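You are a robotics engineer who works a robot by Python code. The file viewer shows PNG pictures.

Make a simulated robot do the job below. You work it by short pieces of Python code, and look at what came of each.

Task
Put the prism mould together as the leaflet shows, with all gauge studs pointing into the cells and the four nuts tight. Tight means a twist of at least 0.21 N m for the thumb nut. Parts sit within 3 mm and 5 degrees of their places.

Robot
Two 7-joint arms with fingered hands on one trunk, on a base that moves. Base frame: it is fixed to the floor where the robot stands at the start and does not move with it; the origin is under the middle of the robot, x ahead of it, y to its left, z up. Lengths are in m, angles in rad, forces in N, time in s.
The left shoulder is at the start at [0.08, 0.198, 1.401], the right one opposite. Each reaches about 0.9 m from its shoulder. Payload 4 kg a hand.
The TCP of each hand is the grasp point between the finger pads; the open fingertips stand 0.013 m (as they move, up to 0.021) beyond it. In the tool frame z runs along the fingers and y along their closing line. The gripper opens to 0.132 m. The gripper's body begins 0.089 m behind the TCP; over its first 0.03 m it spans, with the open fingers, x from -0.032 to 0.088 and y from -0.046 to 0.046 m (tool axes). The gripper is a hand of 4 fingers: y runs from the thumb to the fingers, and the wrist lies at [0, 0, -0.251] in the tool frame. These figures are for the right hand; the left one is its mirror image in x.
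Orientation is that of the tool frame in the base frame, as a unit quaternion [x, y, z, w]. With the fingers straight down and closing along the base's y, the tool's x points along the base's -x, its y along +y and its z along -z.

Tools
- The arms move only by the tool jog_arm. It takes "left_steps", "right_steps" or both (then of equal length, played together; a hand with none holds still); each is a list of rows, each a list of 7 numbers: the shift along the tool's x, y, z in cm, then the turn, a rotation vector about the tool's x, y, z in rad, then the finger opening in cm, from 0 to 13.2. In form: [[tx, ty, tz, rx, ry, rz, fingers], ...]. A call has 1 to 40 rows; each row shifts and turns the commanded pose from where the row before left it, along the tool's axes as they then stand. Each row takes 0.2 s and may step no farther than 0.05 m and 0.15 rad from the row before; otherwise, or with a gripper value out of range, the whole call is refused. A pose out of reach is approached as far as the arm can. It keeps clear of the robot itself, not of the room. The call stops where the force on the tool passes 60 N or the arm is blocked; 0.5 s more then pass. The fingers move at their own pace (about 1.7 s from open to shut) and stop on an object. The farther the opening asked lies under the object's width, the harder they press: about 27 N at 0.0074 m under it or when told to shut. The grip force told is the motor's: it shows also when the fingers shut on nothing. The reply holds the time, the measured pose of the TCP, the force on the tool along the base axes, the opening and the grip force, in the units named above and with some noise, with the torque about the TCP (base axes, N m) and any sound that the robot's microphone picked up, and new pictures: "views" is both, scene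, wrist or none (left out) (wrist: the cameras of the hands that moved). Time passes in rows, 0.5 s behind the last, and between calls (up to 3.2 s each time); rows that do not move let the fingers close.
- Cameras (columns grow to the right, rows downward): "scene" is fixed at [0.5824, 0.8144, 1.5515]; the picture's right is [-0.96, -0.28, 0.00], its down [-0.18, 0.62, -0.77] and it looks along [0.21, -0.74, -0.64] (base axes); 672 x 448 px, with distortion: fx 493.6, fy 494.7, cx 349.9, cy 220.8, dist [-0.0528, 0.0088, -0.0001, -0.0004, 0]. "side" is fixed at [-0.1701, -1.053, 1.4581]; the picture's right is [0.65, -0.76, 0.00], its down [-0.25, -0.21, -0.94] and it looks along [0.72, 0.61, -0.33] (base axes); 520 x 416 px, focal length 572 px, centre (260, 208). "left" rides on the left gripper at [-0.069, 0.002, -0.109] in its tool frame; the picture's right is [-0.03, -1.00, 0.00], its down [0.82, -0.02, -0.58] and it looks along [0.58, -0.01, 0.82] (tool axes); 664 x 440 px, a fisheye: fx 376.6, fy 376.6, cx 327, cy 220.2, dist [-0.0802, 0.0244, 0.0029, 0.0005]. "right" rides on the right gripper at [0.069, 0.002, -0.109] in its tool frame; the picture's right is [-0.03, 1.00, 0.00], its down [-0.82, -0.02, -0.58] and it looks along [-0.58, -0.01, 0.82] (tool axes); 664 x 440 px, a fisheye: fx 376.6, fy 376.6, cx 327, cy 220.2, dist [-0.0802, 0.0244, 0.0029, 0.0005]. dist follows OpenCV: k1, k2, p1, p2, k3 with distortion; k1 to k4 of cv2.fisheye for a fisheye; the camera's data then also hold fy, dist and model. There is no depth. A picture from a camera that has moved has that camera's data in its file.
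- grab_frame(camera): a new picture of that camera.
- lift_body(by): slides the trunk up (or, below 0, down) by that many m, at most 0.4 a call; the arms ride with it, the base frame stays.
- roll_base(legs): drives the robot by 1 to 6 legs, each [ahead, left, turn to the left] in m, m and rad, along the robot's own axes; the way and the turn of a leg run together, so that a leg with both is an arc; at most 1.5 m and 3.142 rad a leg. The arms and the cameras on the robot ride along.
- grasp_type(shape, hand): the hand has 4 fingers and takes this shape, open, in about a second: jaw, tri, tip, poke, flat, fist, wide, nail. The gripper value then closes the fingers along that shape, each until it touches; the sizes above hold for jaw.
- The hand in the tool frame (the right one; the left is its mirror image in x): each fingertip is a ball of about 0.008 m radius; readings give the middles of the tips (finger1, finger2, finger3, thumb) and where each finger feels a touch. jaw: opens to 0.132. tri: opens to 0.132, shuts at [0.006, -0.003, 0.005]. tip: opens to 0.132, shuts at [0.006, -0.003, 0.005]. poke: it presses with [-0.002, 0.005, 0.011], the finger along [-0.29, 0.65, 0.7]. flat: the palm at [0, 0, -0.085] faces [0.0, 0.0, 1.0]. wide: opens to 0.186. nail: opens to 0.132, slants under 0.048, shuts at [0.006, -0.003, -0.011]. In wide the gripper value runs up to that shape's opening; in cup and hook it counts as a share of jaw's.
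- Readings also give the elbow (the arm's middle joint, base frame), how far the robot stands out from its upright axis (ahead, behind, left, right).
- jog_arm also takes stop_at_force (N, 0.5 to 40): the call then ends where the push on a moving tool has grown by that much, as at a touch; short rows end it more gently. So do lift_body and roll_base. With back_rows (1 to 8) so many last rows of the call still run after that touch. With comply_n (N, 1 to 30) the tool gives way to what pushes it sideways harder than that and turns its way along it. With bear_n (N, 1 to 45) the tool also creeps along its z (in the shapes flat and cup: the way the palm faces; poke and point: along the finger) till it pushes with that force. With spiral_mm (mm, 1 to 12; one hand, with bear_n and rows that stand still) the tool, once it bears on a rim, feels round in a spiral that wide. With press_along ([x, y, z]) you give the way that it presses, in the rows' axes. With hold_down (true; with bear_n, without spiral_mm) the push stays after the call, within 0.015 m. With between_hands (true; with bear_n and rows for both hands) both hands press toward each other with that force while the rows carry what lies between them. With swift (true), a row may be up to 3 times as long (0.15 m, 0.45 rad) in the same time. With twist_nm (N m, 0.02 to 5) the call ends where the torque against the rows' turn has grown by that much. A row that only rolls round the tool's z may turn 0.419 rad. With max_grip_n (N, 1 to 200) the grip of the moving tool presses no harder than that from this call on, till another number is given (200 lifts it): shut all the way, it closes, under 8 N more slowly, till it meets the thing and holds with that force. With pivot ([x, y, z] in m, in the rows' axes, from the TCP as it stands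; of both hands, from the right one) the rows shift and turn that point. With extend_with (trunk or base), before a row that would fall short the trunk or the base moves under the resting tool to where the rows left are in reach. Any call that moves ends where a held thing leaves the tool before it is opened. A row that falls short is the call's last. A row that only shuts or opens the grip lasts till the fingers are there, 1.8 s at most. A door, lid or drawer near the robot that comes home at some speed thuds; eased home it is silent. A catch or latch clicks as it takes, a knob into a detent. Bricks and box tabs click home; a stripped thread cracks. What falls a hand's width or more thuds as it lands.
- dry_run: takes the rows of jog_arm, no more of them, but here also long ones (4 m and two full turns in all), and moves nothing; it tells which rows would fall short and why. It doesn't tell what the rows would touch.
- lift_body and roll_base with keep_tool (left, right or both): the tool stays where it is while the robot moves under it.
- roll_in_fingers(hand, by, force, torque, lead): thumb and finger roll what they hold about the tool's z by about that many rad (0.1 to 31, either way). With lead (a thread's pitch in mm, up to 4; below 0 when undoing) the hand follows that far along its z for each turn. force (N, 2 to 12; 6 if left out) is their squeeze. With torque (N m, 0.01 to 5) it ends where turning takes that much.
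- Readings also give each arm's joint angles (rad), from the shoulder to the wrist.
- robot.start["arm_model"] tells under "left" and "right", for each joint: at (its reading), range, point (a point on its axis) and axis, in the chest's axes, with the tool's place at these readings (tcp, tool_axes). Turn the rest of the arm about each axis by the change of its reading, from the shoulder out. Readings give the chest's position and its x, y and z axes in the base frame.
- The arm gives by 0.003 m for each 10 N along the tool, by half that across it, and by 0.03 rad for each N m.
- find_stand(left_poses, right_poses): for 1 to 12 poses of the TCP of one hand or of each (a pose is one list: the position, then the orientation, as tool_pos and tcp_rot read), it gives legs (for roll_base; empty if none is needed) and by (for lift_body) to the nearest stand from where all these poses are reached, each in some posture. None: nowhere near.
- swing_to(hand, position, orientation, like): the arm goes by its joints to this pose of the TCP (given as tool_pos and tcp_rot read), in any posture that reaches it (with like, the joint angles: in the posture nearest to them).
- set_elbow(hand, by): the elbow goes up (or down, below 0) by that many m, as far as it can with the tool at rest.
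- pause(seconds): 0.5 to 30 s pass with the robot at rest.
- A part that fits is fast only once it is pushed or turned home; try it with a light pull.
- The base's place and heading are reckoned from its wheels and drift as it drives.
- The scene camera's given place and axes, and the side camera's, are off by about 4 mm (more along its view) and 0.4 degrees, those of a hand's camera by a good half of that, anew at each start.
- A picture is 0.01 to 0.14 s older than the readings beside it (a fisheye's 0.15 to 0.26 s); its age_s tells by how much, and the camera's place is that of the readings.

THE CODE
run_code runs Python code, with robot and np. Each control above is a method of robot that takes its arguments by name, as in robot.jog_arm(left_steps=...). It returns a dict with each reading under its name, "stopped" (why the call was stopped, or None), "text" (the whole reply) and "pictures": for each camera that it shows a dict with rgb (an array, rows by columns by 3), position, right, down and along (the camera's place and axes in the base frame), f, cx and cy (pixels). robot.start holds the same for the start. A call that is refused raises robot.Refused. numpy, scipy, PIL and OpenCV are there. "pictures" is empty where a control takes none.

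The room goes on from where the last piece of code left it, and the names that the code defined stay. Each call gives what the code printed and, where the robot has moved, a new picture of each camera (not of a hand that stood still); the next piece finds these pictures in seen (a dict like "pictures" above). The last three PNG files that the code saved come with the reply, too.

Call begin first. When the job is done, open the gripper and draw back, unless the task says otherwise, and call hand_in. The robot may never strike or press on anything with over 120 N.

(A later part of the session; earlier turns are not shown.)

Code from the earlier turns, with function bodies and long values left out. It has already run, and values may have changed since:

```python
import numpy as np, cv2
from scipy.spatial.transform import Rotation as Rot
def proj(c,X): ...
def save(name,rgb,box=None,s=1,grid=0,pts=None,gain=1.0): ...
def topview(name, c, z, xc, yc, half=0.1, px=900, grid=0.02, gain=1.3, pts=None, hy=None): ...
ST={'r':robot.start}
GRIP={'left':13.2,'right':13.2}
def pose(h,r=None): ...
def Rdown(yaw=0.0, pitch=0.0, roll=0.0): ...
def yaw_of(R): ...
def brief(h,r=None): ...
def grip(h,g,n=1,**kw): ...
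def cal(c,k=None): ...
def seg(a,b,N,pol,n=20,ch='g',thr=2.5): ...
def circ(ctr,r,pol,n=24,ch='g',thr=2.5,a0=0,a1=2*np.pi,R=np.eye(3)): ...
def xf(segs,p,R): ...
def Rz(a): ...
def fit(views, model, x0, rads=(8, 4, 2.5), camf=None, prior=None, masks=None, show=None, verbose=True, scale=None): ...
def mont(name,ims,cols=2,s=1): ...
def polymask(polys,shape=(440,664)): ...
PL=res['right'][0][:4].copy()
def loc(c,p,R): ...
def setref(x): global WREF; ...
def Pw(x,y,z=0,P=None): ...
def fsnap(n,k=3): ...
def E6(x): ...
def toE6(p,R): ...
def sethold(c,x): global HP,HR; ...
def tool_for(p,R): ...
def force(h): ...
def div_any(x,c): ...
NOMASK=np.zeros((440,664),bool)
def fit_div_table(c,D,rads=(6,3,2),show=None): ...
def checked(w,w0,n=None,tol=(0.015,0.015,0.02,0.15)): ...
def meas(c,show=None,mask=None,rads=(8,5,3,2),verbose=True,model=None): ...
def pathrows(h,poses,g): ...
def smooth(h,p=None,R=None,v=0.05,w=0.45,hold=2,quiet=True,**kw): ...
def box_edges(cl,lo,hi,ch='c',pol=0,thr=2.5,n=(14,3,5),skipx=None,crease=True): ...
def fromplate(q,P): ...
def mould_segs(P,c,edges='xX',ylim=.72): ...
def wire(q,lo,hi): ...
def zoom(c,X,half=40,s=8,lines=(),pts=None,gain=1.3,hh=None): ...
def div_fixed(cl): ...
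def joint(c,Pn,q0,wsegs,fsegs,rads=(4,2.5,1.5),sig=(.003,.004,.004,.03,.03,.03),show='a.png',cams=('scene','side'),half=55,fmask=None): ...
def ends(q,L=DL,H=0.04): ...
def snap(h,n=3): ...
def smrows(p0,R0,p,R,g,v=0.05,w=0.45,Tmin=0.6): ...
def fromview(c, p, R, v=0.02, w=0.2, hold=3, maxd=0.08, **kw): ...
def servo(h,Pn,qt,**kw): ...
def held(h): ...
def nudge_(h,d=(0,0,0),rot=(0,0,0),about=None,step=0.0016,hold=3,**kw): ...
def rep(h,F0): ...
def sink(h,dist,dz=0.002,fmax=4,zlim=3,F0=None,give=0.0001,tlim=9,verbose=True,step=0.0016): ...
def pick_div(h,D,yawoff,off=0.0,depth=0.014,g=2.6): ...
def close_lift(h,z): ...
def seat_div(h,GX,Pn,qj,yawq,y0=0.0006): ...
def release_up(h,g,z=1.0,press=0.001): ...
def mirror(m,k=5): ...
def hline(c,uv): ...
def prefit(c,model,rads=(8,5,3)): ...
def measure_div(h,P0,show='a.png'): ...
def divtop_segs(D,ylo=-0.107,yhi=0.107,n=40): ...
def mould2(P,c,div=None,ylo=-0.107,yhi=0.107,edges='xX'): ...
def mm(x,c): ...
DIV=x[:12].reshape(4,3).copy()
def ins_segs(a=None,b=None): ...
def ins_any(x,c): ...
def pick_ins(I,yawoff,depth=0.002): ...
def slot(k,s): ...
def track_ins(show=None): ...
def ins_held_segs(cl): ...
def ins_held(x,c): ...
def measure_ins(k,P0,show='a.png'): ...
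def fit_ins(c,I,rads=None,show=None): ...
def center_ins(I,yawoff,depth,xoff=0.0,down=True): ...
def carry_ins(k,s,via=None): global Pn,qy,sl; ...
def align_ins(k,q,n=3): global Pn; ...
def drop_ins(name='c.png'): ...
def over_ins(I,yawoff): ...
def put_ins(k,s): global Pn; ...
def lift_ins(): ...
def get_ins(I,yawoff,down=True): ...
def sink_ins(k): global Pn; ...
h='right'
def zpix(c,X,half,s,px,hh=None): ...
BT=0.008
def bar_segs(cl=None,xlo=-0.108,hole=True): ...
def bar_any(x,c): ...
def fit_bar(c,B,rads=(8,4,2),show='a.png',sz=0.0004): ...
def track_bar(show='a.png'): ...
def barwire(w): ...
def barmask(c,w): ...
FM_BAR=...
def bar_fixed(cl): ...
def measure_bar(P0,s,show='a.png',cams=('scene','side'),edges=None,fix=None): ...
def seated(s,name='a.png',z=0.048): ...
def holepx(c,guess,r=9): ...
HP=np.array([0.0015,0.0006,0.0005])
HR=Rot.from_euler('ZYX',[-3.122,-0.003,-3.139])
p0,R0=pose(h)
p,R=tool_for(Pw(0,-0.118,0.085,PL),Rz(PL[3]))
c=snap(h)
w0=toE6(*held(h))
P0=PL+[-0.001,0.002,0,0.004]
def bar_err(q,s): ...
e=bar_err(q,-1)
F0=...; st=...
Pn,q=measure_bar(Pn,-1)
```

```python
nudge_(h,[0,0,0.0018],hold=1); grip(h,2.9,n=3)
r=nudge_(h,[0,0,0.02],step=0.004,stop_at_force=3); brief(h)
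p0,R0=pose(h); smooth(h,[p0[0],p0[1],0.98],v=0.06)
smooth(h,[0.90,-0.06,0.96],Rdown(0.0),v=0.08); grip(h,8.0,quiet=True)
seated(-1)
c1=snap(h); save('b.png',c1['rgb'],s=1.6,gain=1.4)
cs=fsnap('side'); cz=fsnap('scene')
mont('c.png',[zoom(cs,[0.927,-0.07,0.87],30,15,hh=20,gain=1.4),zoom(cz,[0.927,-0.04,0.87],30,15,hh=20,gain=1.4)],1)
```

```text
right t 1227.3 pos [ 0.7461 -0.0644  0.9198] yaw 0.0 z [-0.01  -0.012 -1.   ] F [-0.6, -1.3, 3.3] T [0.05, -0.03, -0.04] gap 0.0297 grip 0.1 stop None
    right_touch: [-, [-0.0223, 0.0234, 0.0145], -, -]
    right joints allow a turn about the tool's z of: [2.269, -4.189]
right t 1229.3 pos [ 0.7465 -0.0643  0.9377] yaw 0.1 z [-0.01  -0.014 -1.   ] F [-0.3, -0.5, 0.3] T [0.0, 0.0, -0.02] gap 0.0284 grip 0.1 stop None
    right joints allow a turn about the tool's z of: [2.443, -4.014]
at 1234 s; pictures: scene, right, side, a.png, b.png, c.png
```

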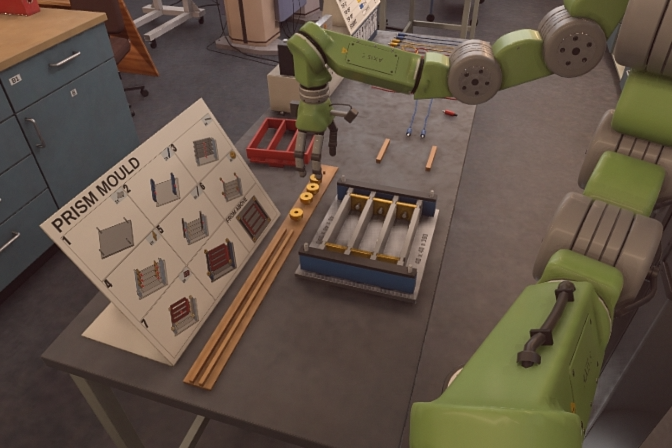

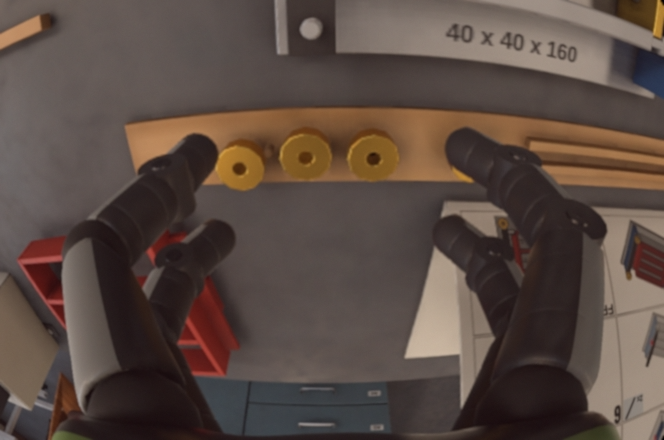

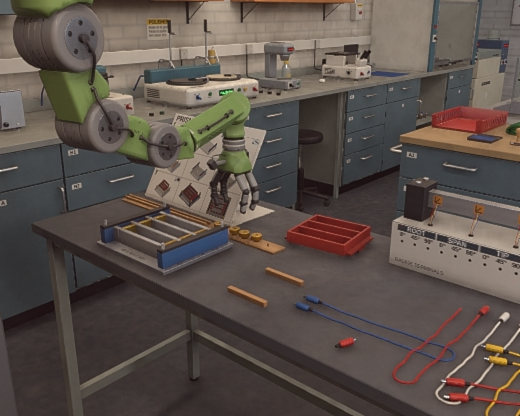

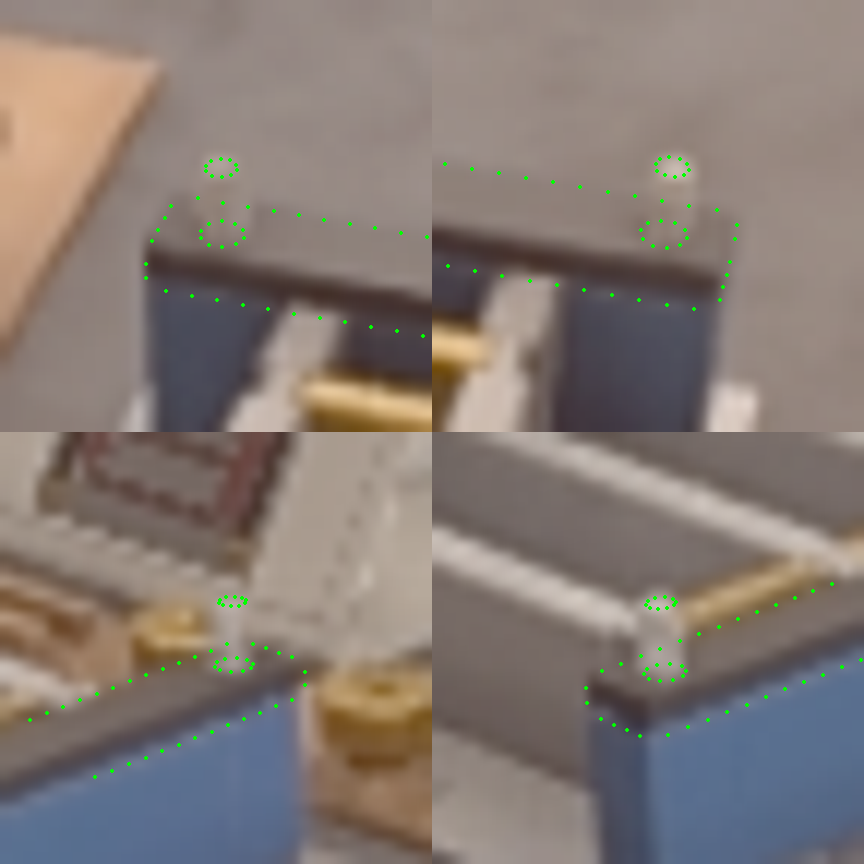

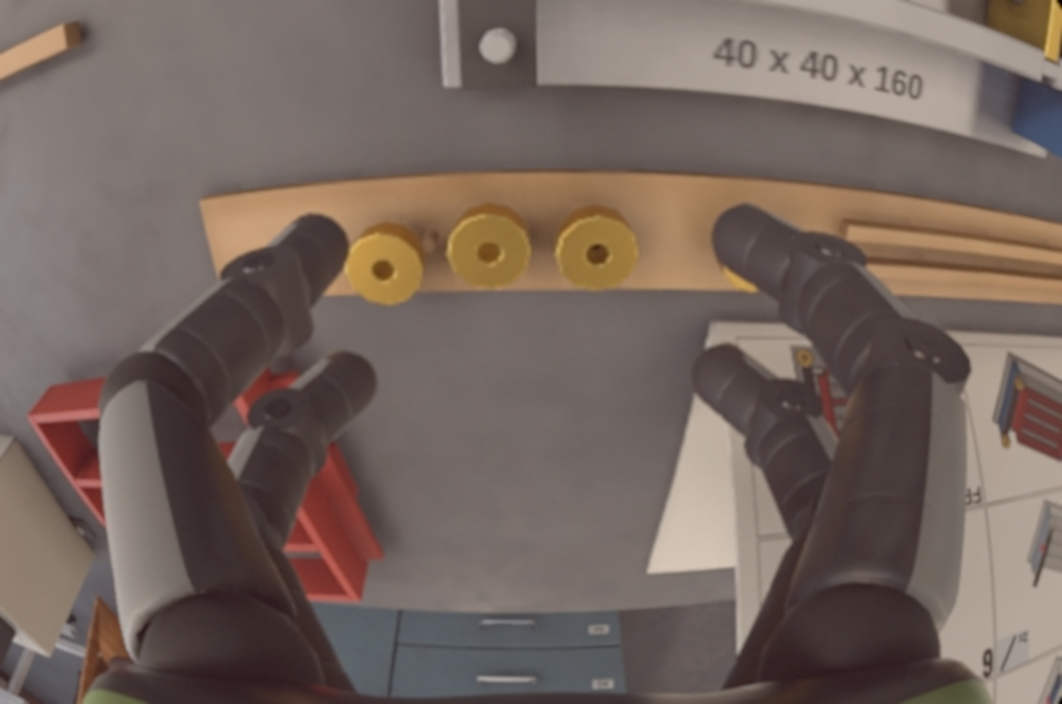

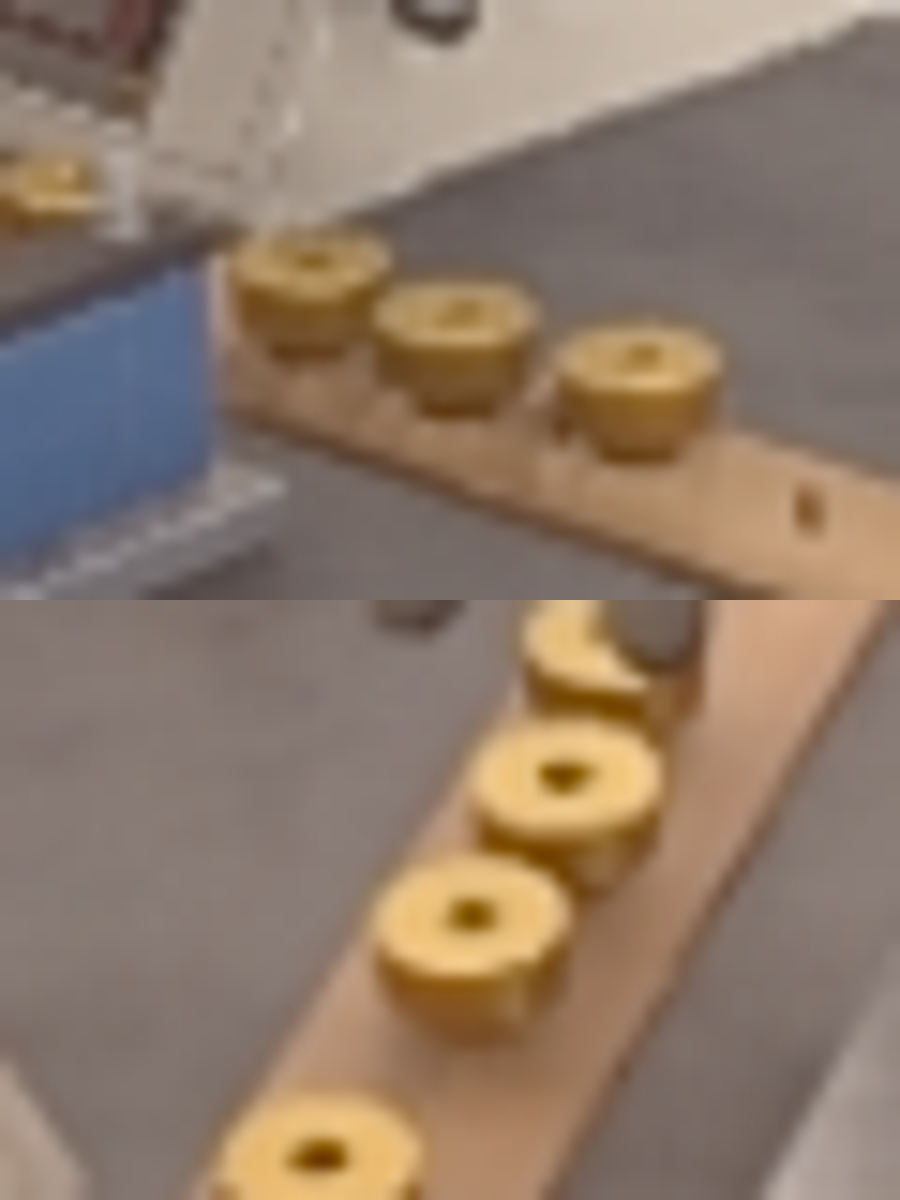

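```python
smooth(h,[0.925,-0.075,0.915],Rdown(0.0),v=0.06,hold=3); c2=snap(h)
smooth(h,[0.905,-0.02,0.93],Rdown(0.0),v=0.06,hold=3); c3=snap(h)
ims=[topview(None,cal(c),0.874,0.928,-0.04,half=0.03,hy=0.1,px=1200,grid=0.01,gain=1.3) for c in(c1,c2,c3)]
mont('a.png',ims,1)
zoom(cal(c2),[0.926,-0.072,0.87],110,5,hh=55).save('b.png')
```

```text
at 1238 s; pictures: scene, right, side, a.png, b.png
```

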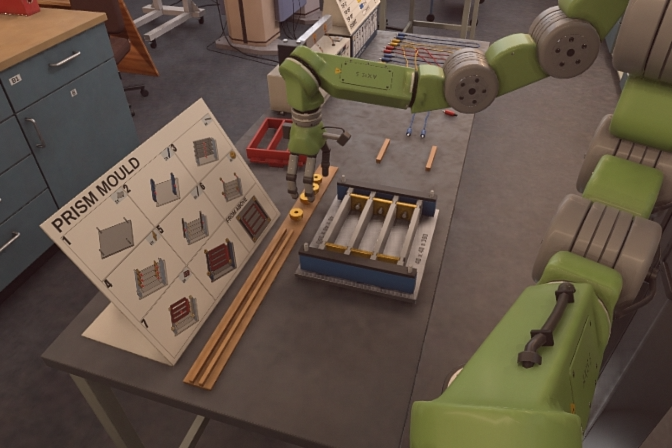

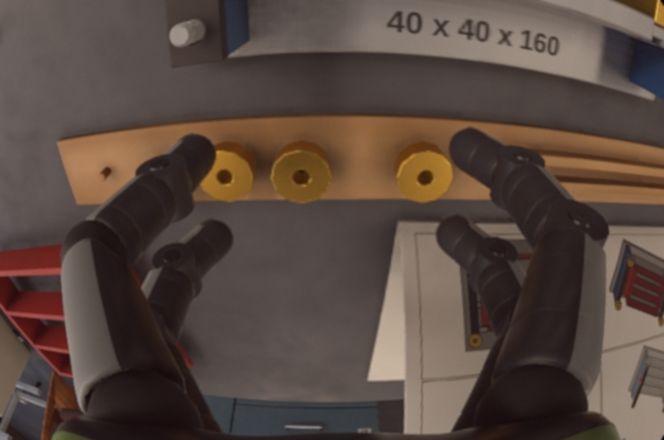

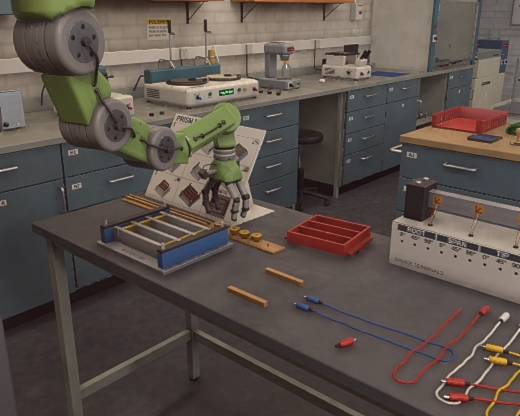

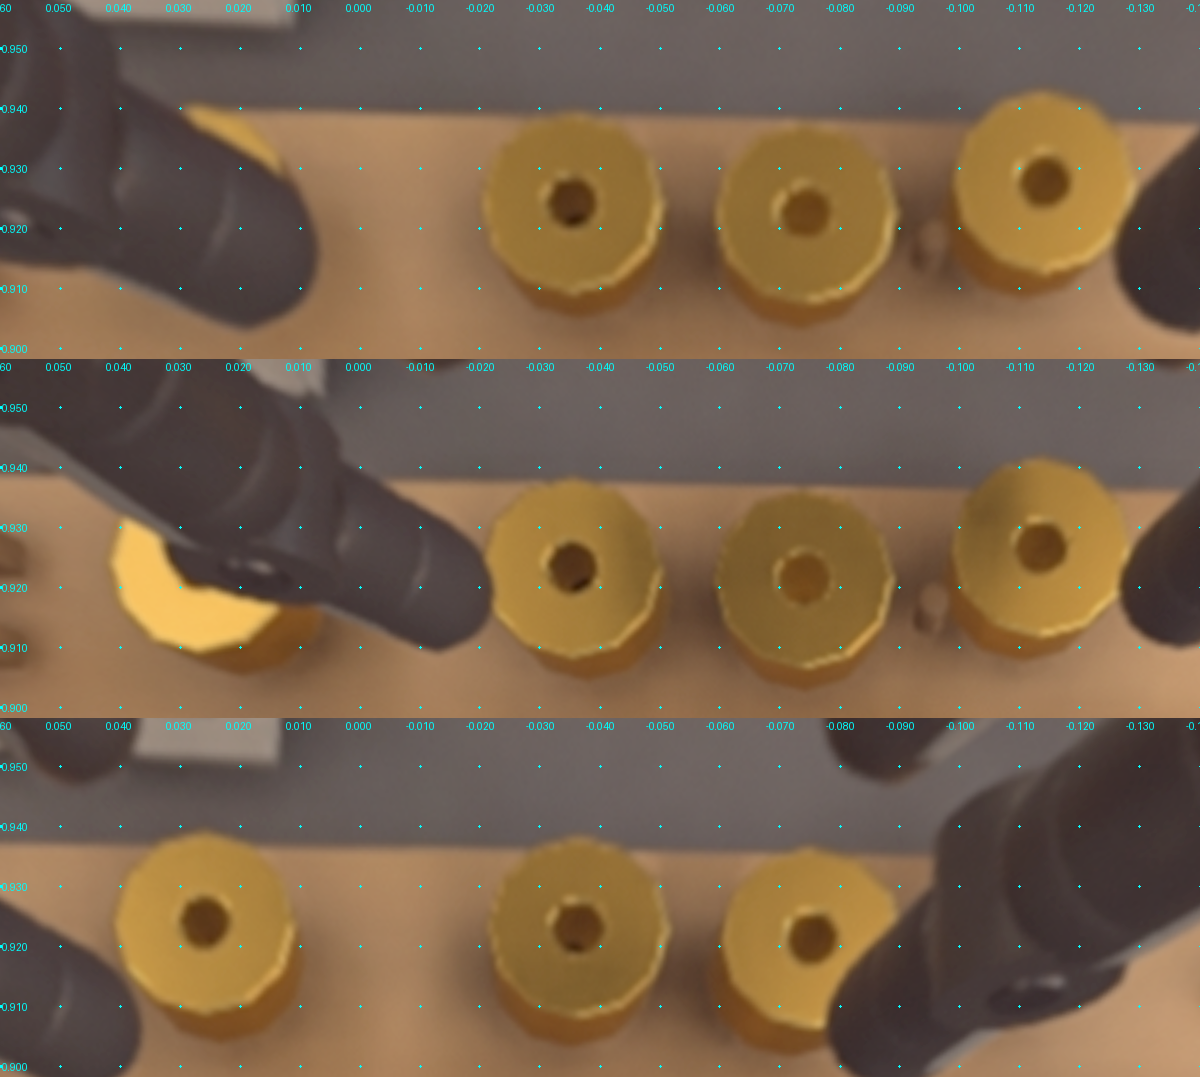

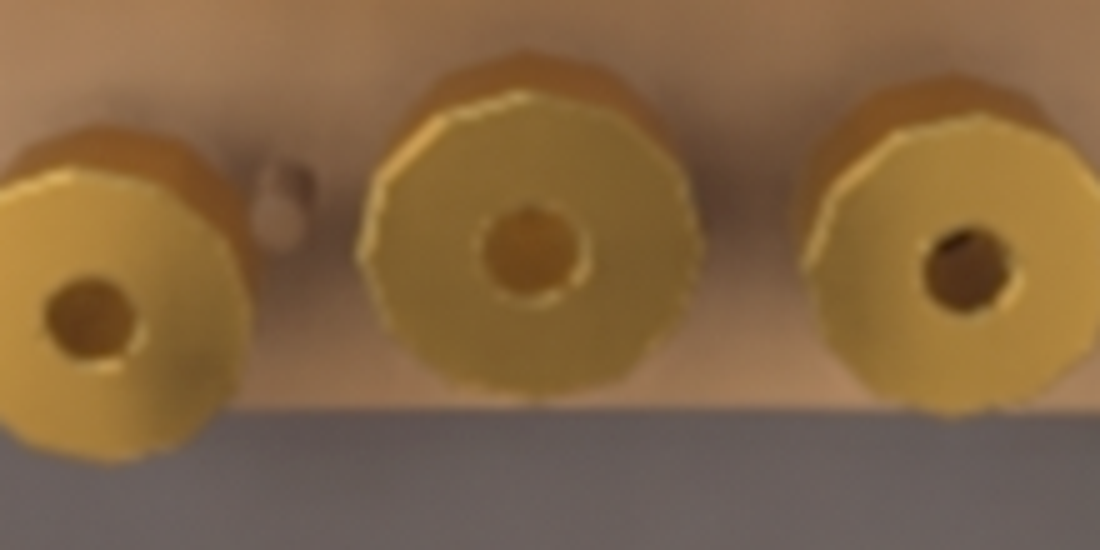

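```python
RN=0.0150; RH=0.0042
def nut_segs(R=None,rh=None,cl=None,side=0):
    R=R or RN; rh=rh or RH; S=[]
    for k in range(12):
        a=k*np.pi/6; n=np.array([np.cos(a),np.sin(a),0]); t=np.array([-n[1],n[0],0]); f=R*np.cos(np.pi/12); e=R*np.sin(np.pi/12)*0.7
        if cl is not None and n@cl>f:   # side face seen
            if side: S.append(seg(n*f-t*e-[0,0,side],n*f+t*e-[0,0,side],n,0,4,'c',2))
            S.append(seg(n*f-t*e,n*f+t*e,n,-1,4,'gg',3))
        else: S.append(seg(n*f-t*e,n*f+t*e,n,-1,4,'y',3))
    S.append(circ([0,0,0],rh,1,16,'gg',4))
    return S
NUT=np.array([[0.9242,0.026,0.0],[0.9233,-0.036,0.2],[0.9217,-0.0745,0.26],[0.927,-0.1138,0.2]])
for c in(c1,c2,c3): c['mask']=NOMASK
for k,V in[(0,[c3]),(1,[c1,c3]),(2,[c1,c2]),(3,[c1,c2])]:
    for c in V:
        best=None
        for a0 in(0,0.17,0.35):
            x0=np.r_[NUT[k,:2],a0,RN,RH]; cl=cal(c)['position']-np.r_[NUT[k,:2],0.874]
            def m(x,cc): return xf(nut_segs(x[3],x[4],Rz(a0).inv().apply(cl)),[x[0],x[1],0.874],Rz(x[2]))
            x=fit([c],m,x0,rads=(4,2,1.5),verbose=False); print(k,np.round(x,4),round(x[2]%(np.pi/6),3))
def px_of(c,X): return proj(cal(c),X)[0]
cs=fsnap('side'); cz=fsnap('scene')
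ims=[]
for v in(cs,cz):
    pts=np.vstack([circ([n[0]+0.002,n[1]+0.001,z],r,0,24)['X'] for n in NUT[1:] for z,r in[(0.874,.015),(0.864,.015),(0.856,.008)]])
    ims.append(zoom(v,[0.927,-0.07,0.87],30,15,hh=20,gain=1.4,pts=pts))
mont('a.png',ims,1)
```

```text
0 [0.9239 0.026  0.0188 0.0152 0.0041] 0.019
0 [0.9239 0.0259 0.2385 0.0152 0.0041] 0.239
0 [0.9239 0.0259 0.2464 0.0152 0.0041] 0.246
1 [ 0.9243 -0.0354  0.0561  0.0154  0.0039] 0.056
1 [ 0.9242 -0.0354  0.2504  0.0153  0.0039] 0.25
1 [ 0.9242 -0.0354  0.2567  0.0153  0.0039] 0.257
1 [ 0.923  -0.0363  0.1743  0.0154  0.0041] 0.174
1 [ 0.923  -0.0363  0.2401  0.0153  0.0041] 0.24
1 [ 0.923  -0.0363  0.249   0.0153  0.0041] 0.249
2 [ 0.9226 -0.0742 -0.0101  0.0155  0.0039] 0.513
2 [ 0.9225 -0.0742  0.2721  0.0154  0.0039] 0.272
2 [ 0.9224 -0.0743  0.2855  0.0154  0.0039] 0.285
2 [ 0.9214 -0.074   0.0589  0.0153  0.0041] 0.059
2 [ 0.9213 -0.074   0.2642  0.0152  0.0041] 0.264
2 [ 0.9213 -0.074   0.2647  0.0152  0.0041] 0.265
3 [ 0.9277 -0.114   0.0807  0.0152  0.0041] 0.081
3 [ 0.9277 -0.1141  0.2218  0.0152  0.0041] 0.222
3 [ 0.9277 -0.114   0.2452  0.0152  0.0041] 0.245
3 [ 0.9266 -0.1134  0.0362  0.015   0.0041] 0.036
3 [ 0.9266 -0.1134  0.2504  0.015   0.0041] 0.25
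3 [ 0.9266 -0.1134  0.2557  0.015   0.0041] 0.256
at 1238 s; pictures: a.png
```

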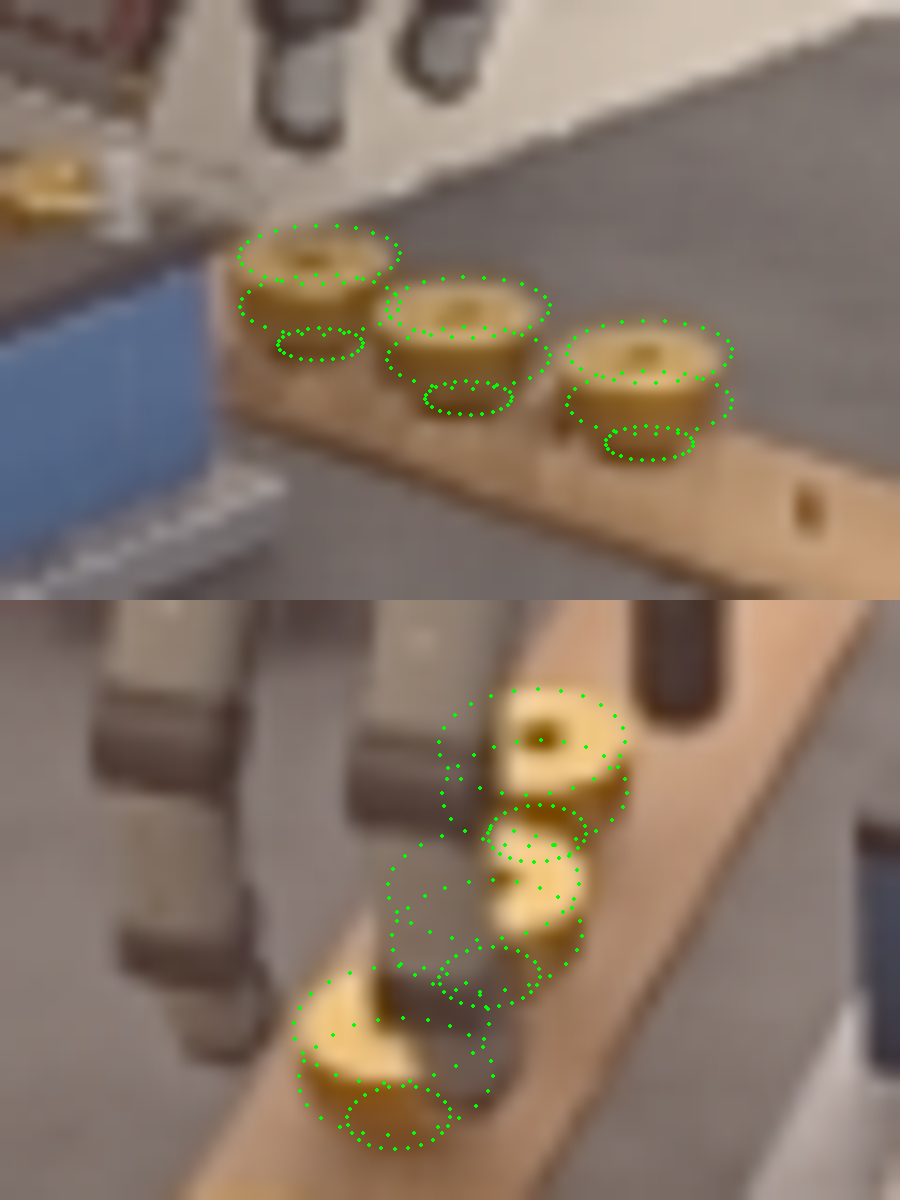

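```python
RN=0.0151; RH=0.0041; ZN=0.874
def nut_any(x,c):
    x=np.r_[x,0,0][:6]; return xf(nut_segs(cl=loc(c,*WREF)),x[:3],E6(x))
def fit_nut(c,N,rads=(8,4,2,1.5),sz=0.0006,show=None,sa=0.1,mask=None):
    N=np.array(N[:4]); setref(N); c['mask']=NOMASK if mask is None else mask
    w=checked(fit([c],nut_any,N,rads=rads,prior=lambda x:(x-N)/[.01,.01,sz,sa]*.5,verbose=False),N,tol=(.007,.007,.004,.3))
    if show:
        cc=cal(c); zoom(cc,w[:3],80,5,pts=np.vstack([s['X'] for s in nut_any(w,cc)]),gain=1.4).save(show)
    return w
def center_nut(N,yaw,gap=2.2):
    h='right'
    if abs(GRIP[h]-gap)>0.01: grip(h,gap,quiet=True)
    smooth(h,[N[0],N[1],0.90],Rdown(yaw),v=0.06,hold=3)
    c=snap(h); N=fit_nut(c,N); fromview(c,[N[0],N[1],N[2]+0.016],Rdown(yaw))
    c=snap(h); N=fit_nut(c,N); e=N[:3]-c['tp']; print('  above',np.round(e*1000,1))
    assert np.abs(e[:2]).max()<0.003
    nudge_(h,[e[0],e[1],0],hold=1)
    r=nudge_(h,[0,0,e[2]],step=0.003,stop_at_force=3)
    if r['stopped']: brief(h); raise RuntimeError('touch')
    for i in range(3):
        c=snap(h); N=fit_nut(c,N,sz=0.002,show='a.png'); e=N[:3]-c['tp']; print('  err',np.round(e*1000,1),round(N[3]-yaw_of(c['tR']),3))
        if np.abs(e[:2]).max()<0.0006 and abs(e[2])<0.0012: break
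        assert np.abs(e).max()<0.004
        if i<2: nudge_(h,e,stop_at_force=3)
    sethold(c,N); return N
N=center_nut(np.array([0.9239,0.026,ZN,0.245]),0.245); print(N); brief(h)
```

```text
above [  0.8   0.4 -15.8]
  err [-0.6 -0.   0.2] 0.004
  err [-0.6 -0.1  0.2] 0.004
  err [ 0.1  0.6 -0.9] 0.008
[0.9235 0.026  0.8748 0.2499]
right t 1247.6 pos [0.9239 0.0264 0.8766] yaw 13.9 z [ 0.001  0.006 -1.   ] F [0.8, 0.2, -0.1] T [0.0, 0.0, 0.02] gap 0.0213 grip 0.1 stop None
    right joints allow a turn about the tool's z of: [1.92, -4.189]
at 1248 s; pictures: scene, right, side, a.png
```

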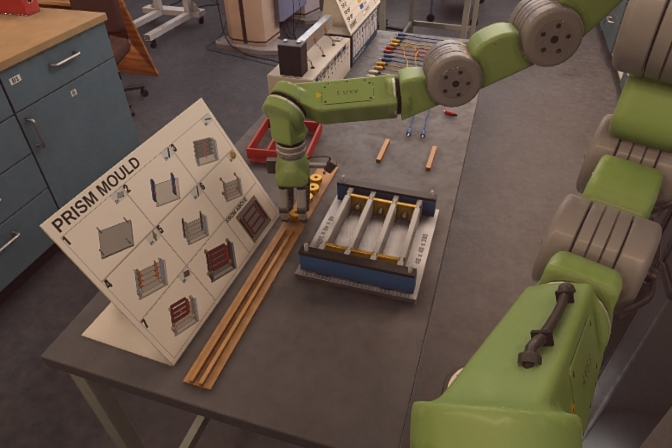

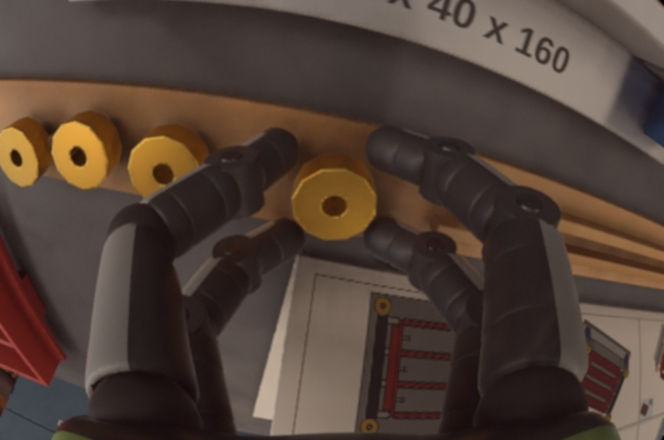

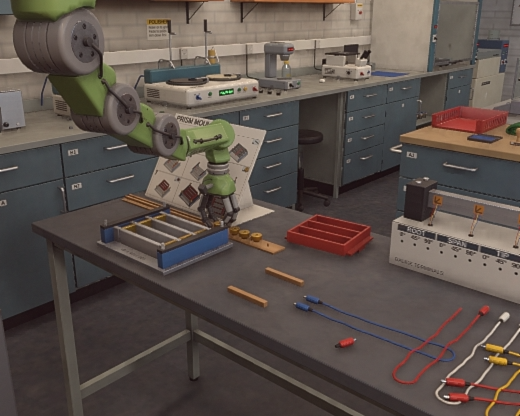

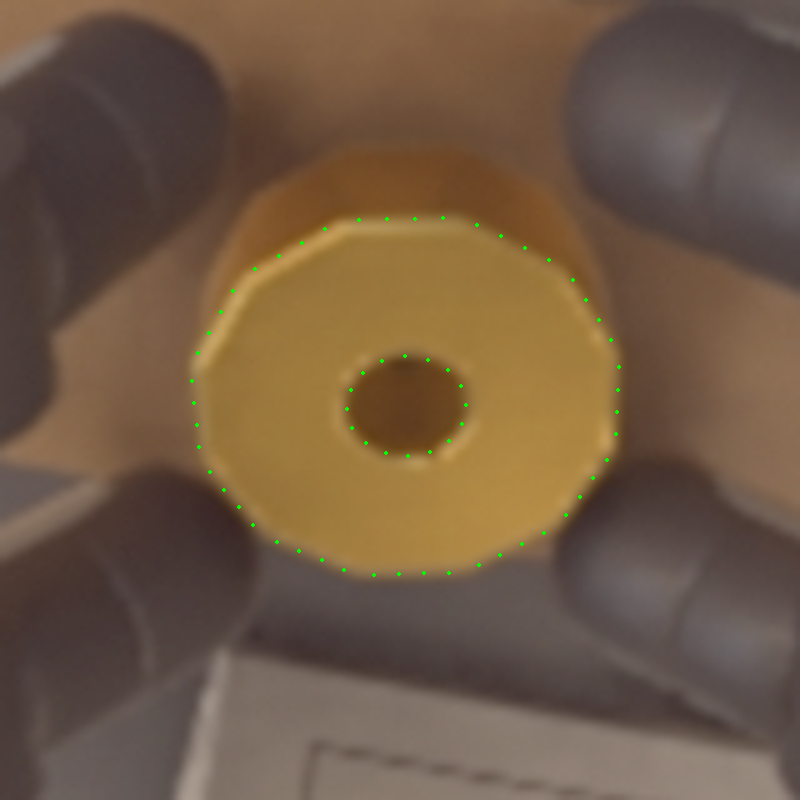

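```python
def track_nut(show='a.png'):
    h='right'; c=snap(h); w0=toE6(*held(h)); setref(w0); c['mask']=NOMASK
    w=fit([c],nut_any,w0,rads=(6,3,2,1.5),prior=lambda x:(x-w0)/[.003,.003,.002,.1,.03,.03]*.5,verbose=False); checked(w,w0,tol=(.006,.006,.005,.3)); sethold(c,w)
    r=ST['r']; print('  t',r['t'],'hand',np.round(HP*1000,1),np.round(HR.as_euler('ZYX'),3),'gap',r[h+'_finger_gap'],r[h+'_finger_force'],'F',force(h))
    if show:
        cc=cal(c); zoom(cc,w[:3],80,5,pts=np.vstack([s['X'] for s in nut_any(w,cc)]),gain=1.4).save(show)
    return c,w
nudge_(h,[0,0,-0.0008],hold=1,stop_at_force=3); HP=HP-[0,0,0.0008]
grip(h,0.0,quiet=True,max_grip_n=5); grip(h,0.0,n=4); print(ST['r']['right_fingertips'])
c,w=track_nut('b.png')
r=nudge_(h,[0,0,0.014],step=0.002,stop_at_force=5); brief(h)
c,w=track_nut()
```

```text
right t 1250.5 pos [0.9235 0.0263 0.8756] yaw 13.9 z [-0.003  0.008 -1.   ] F [0.1, 0.5, -0.2] T [0.01, -0.03, 0.0] gap 0.0022 grip 3.6 stop None
    right_touch: [-, [-0.0136, 0.0068, 0.0058], [-0.0136, -0.007, 0.0052], -]
    right joints allow a turn about the tool's z of: [1.92, -4.189]
[[0.0175, 0.0068, 0.0051], [-0.018, 0.011, 0.0058], [-0.0186, -0.0112, 0.0063], [0.0188, -0.0073, 0.0043]]
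  t 1250.5 hand [-1.2 -0.6  0.6] [-3.128 -0.032 -3.13 ] gap 0.0022 3.6 F [ 0.17  0.17 -0.02]
right t 1252.9 pos [0.923  0.0262 0.8882] yaw 13.9 z [ 0.    -0.004 -1.   ] F [0.3, 0.4, -1.2] T [0.02, -0.02, 0.02] gap 0.0021 grip 4.7 stop None
    right_touch: [-, [-0.0141, 0.0074, 0.0052], [-0.0138, -0.0068, 0.0053], -]
    right joints allow a turn about the tool's z of: [1.92, -4.014]
  t 1252.9 hand [-0.9 -0.8  0.6] [ 3.126 -0.032 -3.117] gap 0.0021 4.7 F [-0.13 -0.14 -0.51]
at 1253 s; pictures: scene, right, side, b.png, a.png
```

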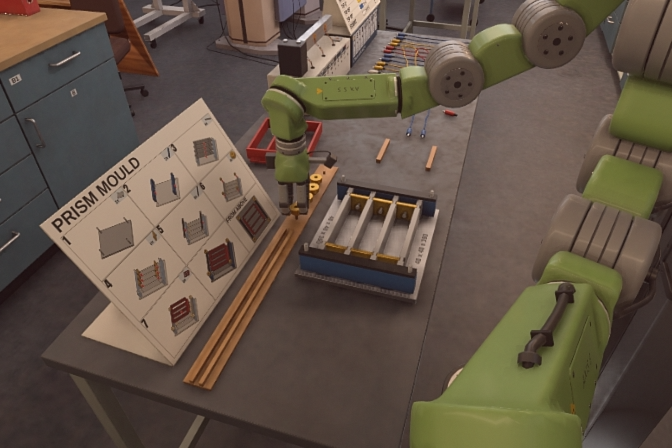

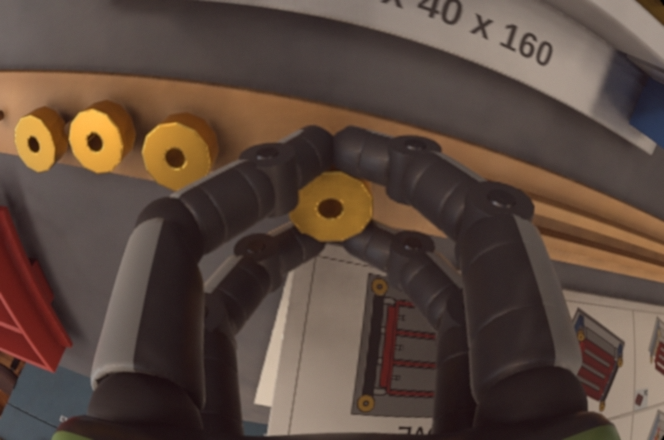

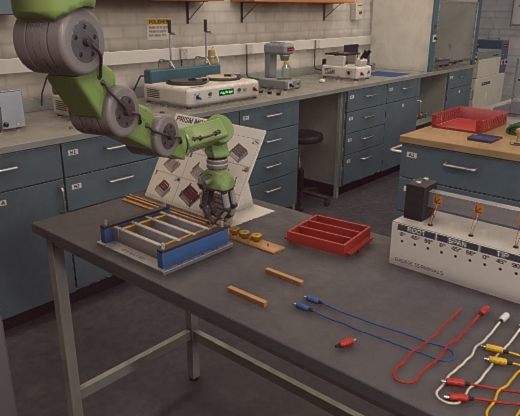

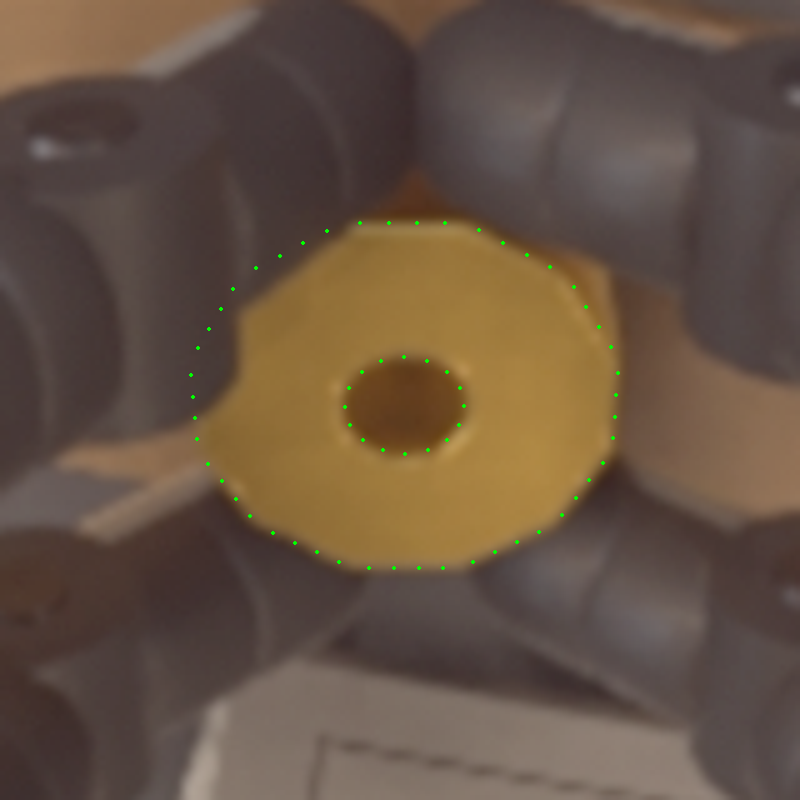

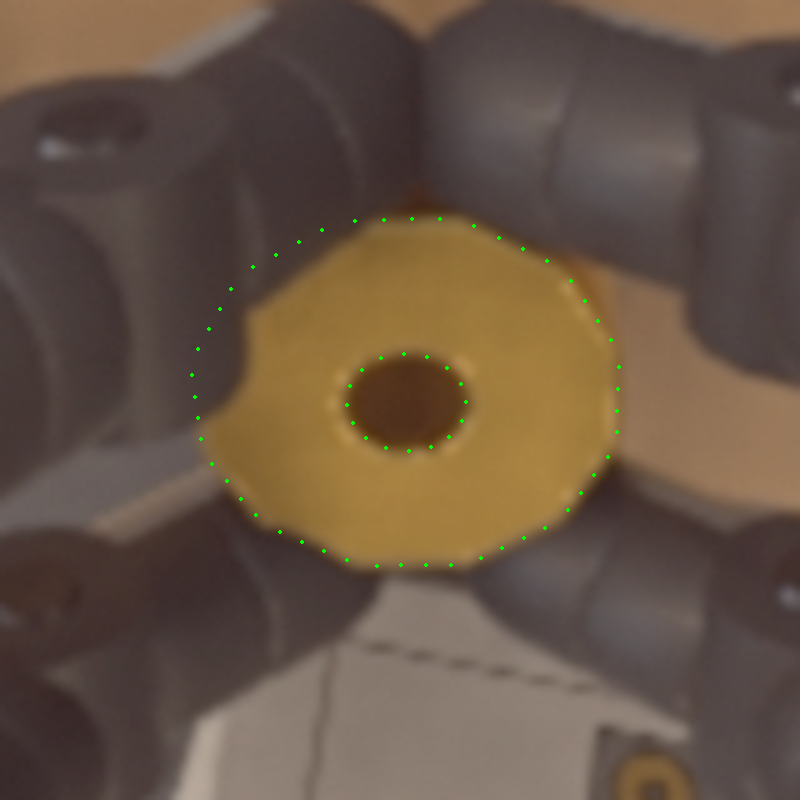

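```python
PR=np.array([0.7445,0.0545,0.8623,-0.015])
p0,R0=pose(h); smooth(h,[p0[0],p0[1],0.962],v=0.035,hold=0)
S=Pw(0.1,-0.118,0.063,PR); print(S)
smooth(h,[S[0]+0.036,S[1],0.956],Rdown(0.0),v=0.05,hold=3); brief(h)
c,w=track_nut(); save('b.png',c['rgb'],s=1.6,gain=1.4)
cc=cal(c); zoom(cc,S,45,10,pts=np.vstack([circ(S,.003,0,12)['X'],circ(S-[0,0,.015],.004,0,12)['X']])).save('c.png')
cs=fsnap('side'); zoom(cs,w[:3],30,12,gain=1.4).save('a.png')
```

```text
[ 0.8427 -0.065   0.9253]
right t 1258.4 pos [ 0.8787 -0.0654  0.955 ] yaw 0.6 z [-0.002  0.002 -1.   ] F [0.9, -0.6, 0.1] T [-0.01, 0.02, -0.01] gap 0.0021 grip 4.8 stop None
    right_touch: [-, [-0.0136, 0.0071, 0.0052], [-0.0146, -0.0075, 0.0053], -]
    right joints allow a turn about the tool's z of: [2.269, -4.014]
  t 1258.4 hand [-0.6 -0.9  0.2] [ 3.118 -0.036 -3.105] gap 0.0021 4.8 F [-0.25 -0.04 -0.46]
at 1258 s; pictures: scene, right, side, b.png, c.png, a.png
```

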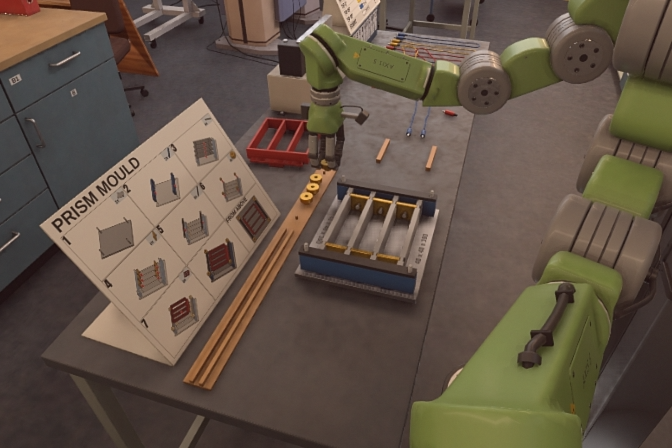

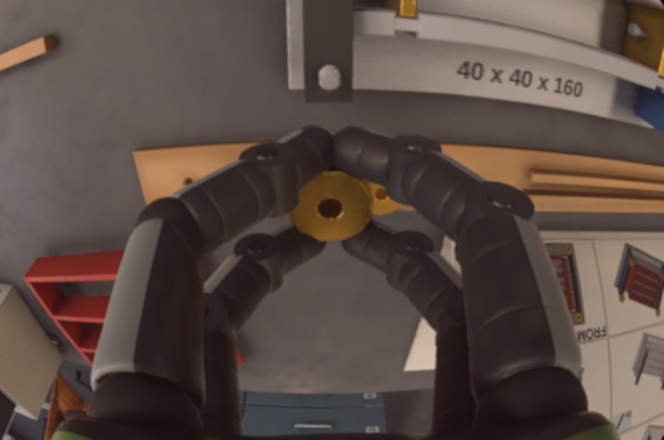

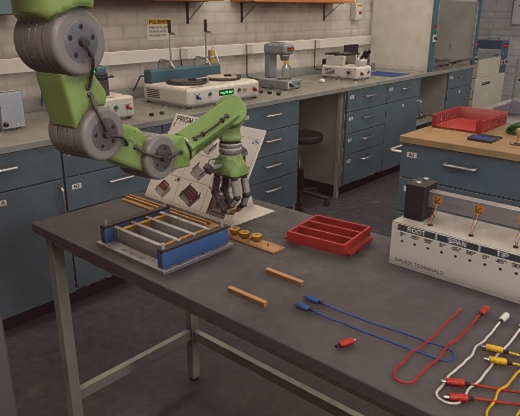

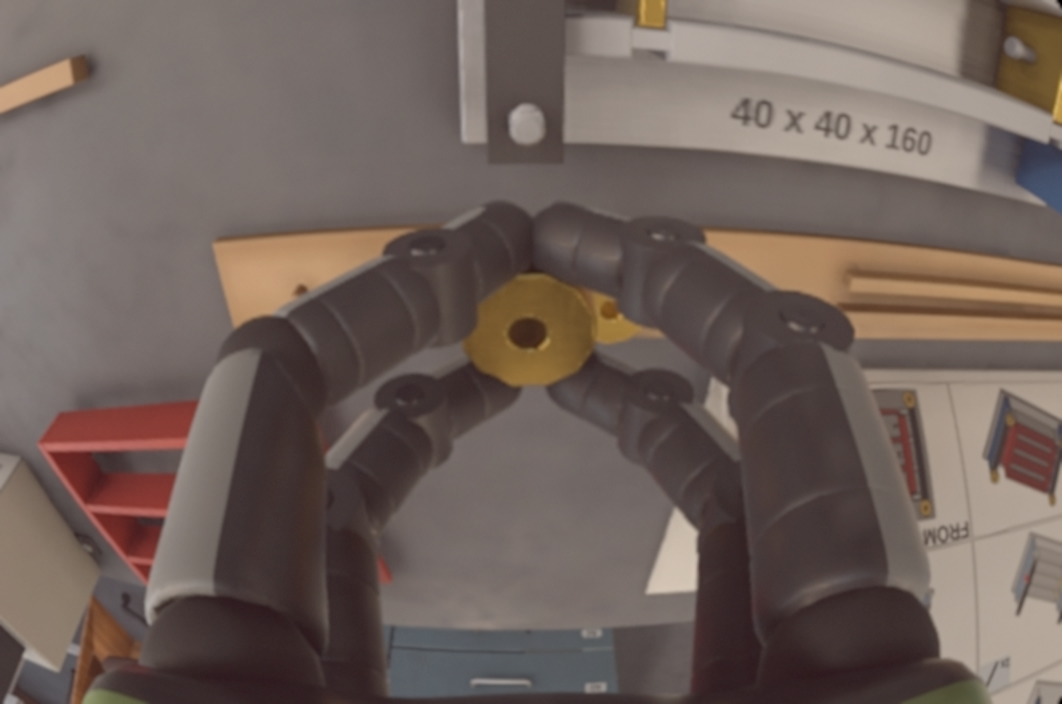

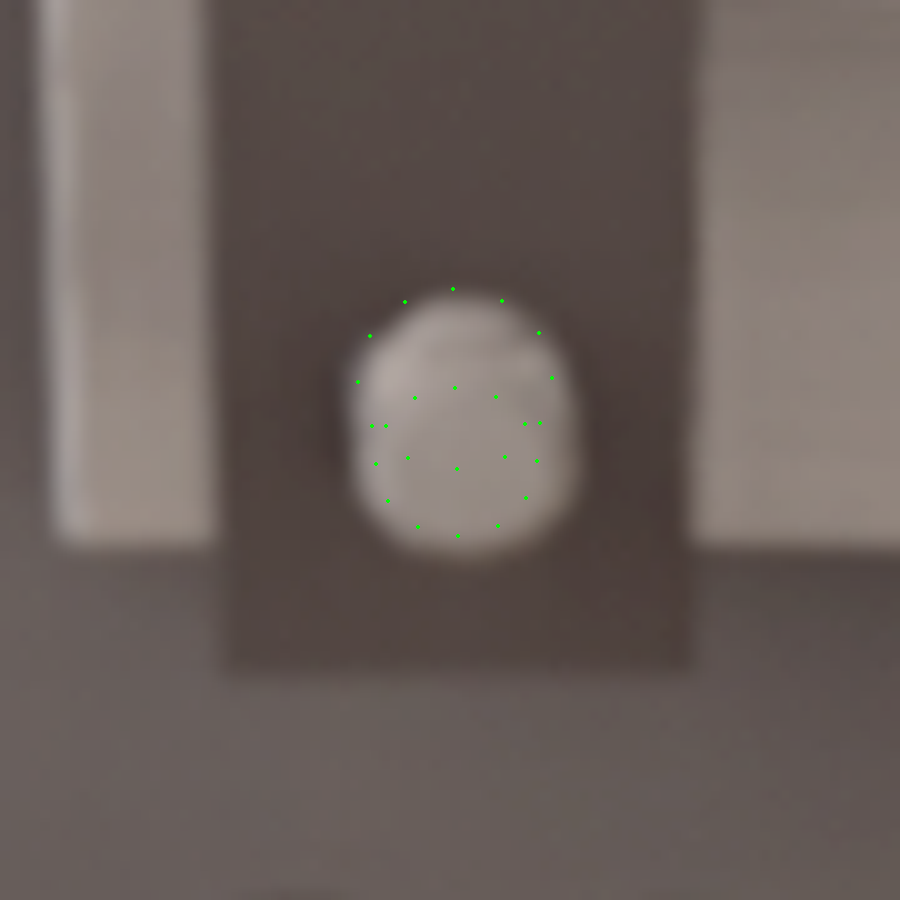

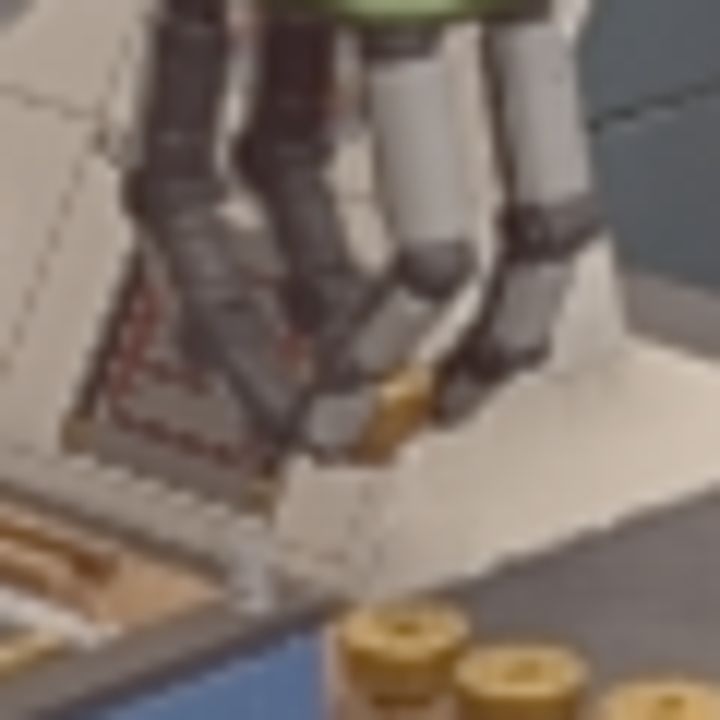

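```python
def stud_model(x,c):
    p=np.array(x[:3]); v=p[:2]-SREF[:2]; a=np.arctan2(v[1],v[0])
    S=[circ(p-[0,0,0.001],0.004,-1,12,'g',3,a0=a-1.4,a1=a+1.5),circ(p-[0,0,0.015],0.0039,-1,8,'g',3,a0=a+np.pi-0.9,a1=a+np.pi+1.1)]
    n=np.array([-np.sin(a),np.cos(a),0])
    for s in(1,-1): S.append(seg(p+s*n*.004-[0,0,.003],p+s*n*.004-[0,0,.012],s*n,-1,4,'g',3))
    return S
def fit_stud(c,S,show='c.png'):
    global SREF
    SREF=cal(c)['position']; c['mask']=NOMASK; S=np.array(S[:3])
    x=fit([c],stud_model,S,rads=(8,4,2,1.5),prior=lambda x:(x-S)/[.01,.01,.0003]*.5,verbose=False); assert np.abs(x-S).max()<0.005,(x,S)
    if show: cc=cal(c); zoom(cc,x,35,8,pts=np.vstack([s['X'] for s in stud_model(x,cc)])).save(show)
    return x
NMASK=polymask([[(225,140),(330,120),(332,168),(318,178),(303,190),(300,207),(280,215),(225,230)],[(332,120),(440,130),(440,215),(385,200),(365,178),(332,168)]])
def track_nut(show='a.png',st=.03):
    h='right'; c=snap(h); w0=toE6(*held(h)); setref(w0); c['mask']=NMASK
    w=fit([c],nut_any,w0,rads=(6,3,2,1.5),prior=lambda x:(x-w0)/[.003,.003,.002,.1,st,st]*.5,verbose=False); checked(w,w0,tol=(.006,.006,.005,.3)); sethold(c,w)
    r=ST['r']; print('  t',r['t'],'hand',np.round(HP*1000,1),np.round(HR.as_euler('ZYX'),3),'gap',r[h+'_finger_gap'],r[h+'_finger_force'],'F',force(h))
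    if show:
        cc=cal(c); zoom(cc,w[:3],70,5,pts=np.vstack([s['X'] for s in nut_any(w,cc)]),gain=1.4).save(show)
    return c,w
HR=Rot.from_euler('ZYX',[3.12,0,np.pi]); c,w=track_nut()
S1=fit_stud(c,S); print(S1,w)
```

```text
t 1258.4 hand [-0.8 -0.9  0.6] [ 3.123 -0.03  -3.109] gap 0.0021 4.8 F [-0.25 -0.04 -0.46]
[ 0.8429 -0.0647  0.9253] [ 0.8799 -0.0652  0.9559  0.0273  0.0325  0.0352]
at 1258 s; pictures: a.png, c.png
```

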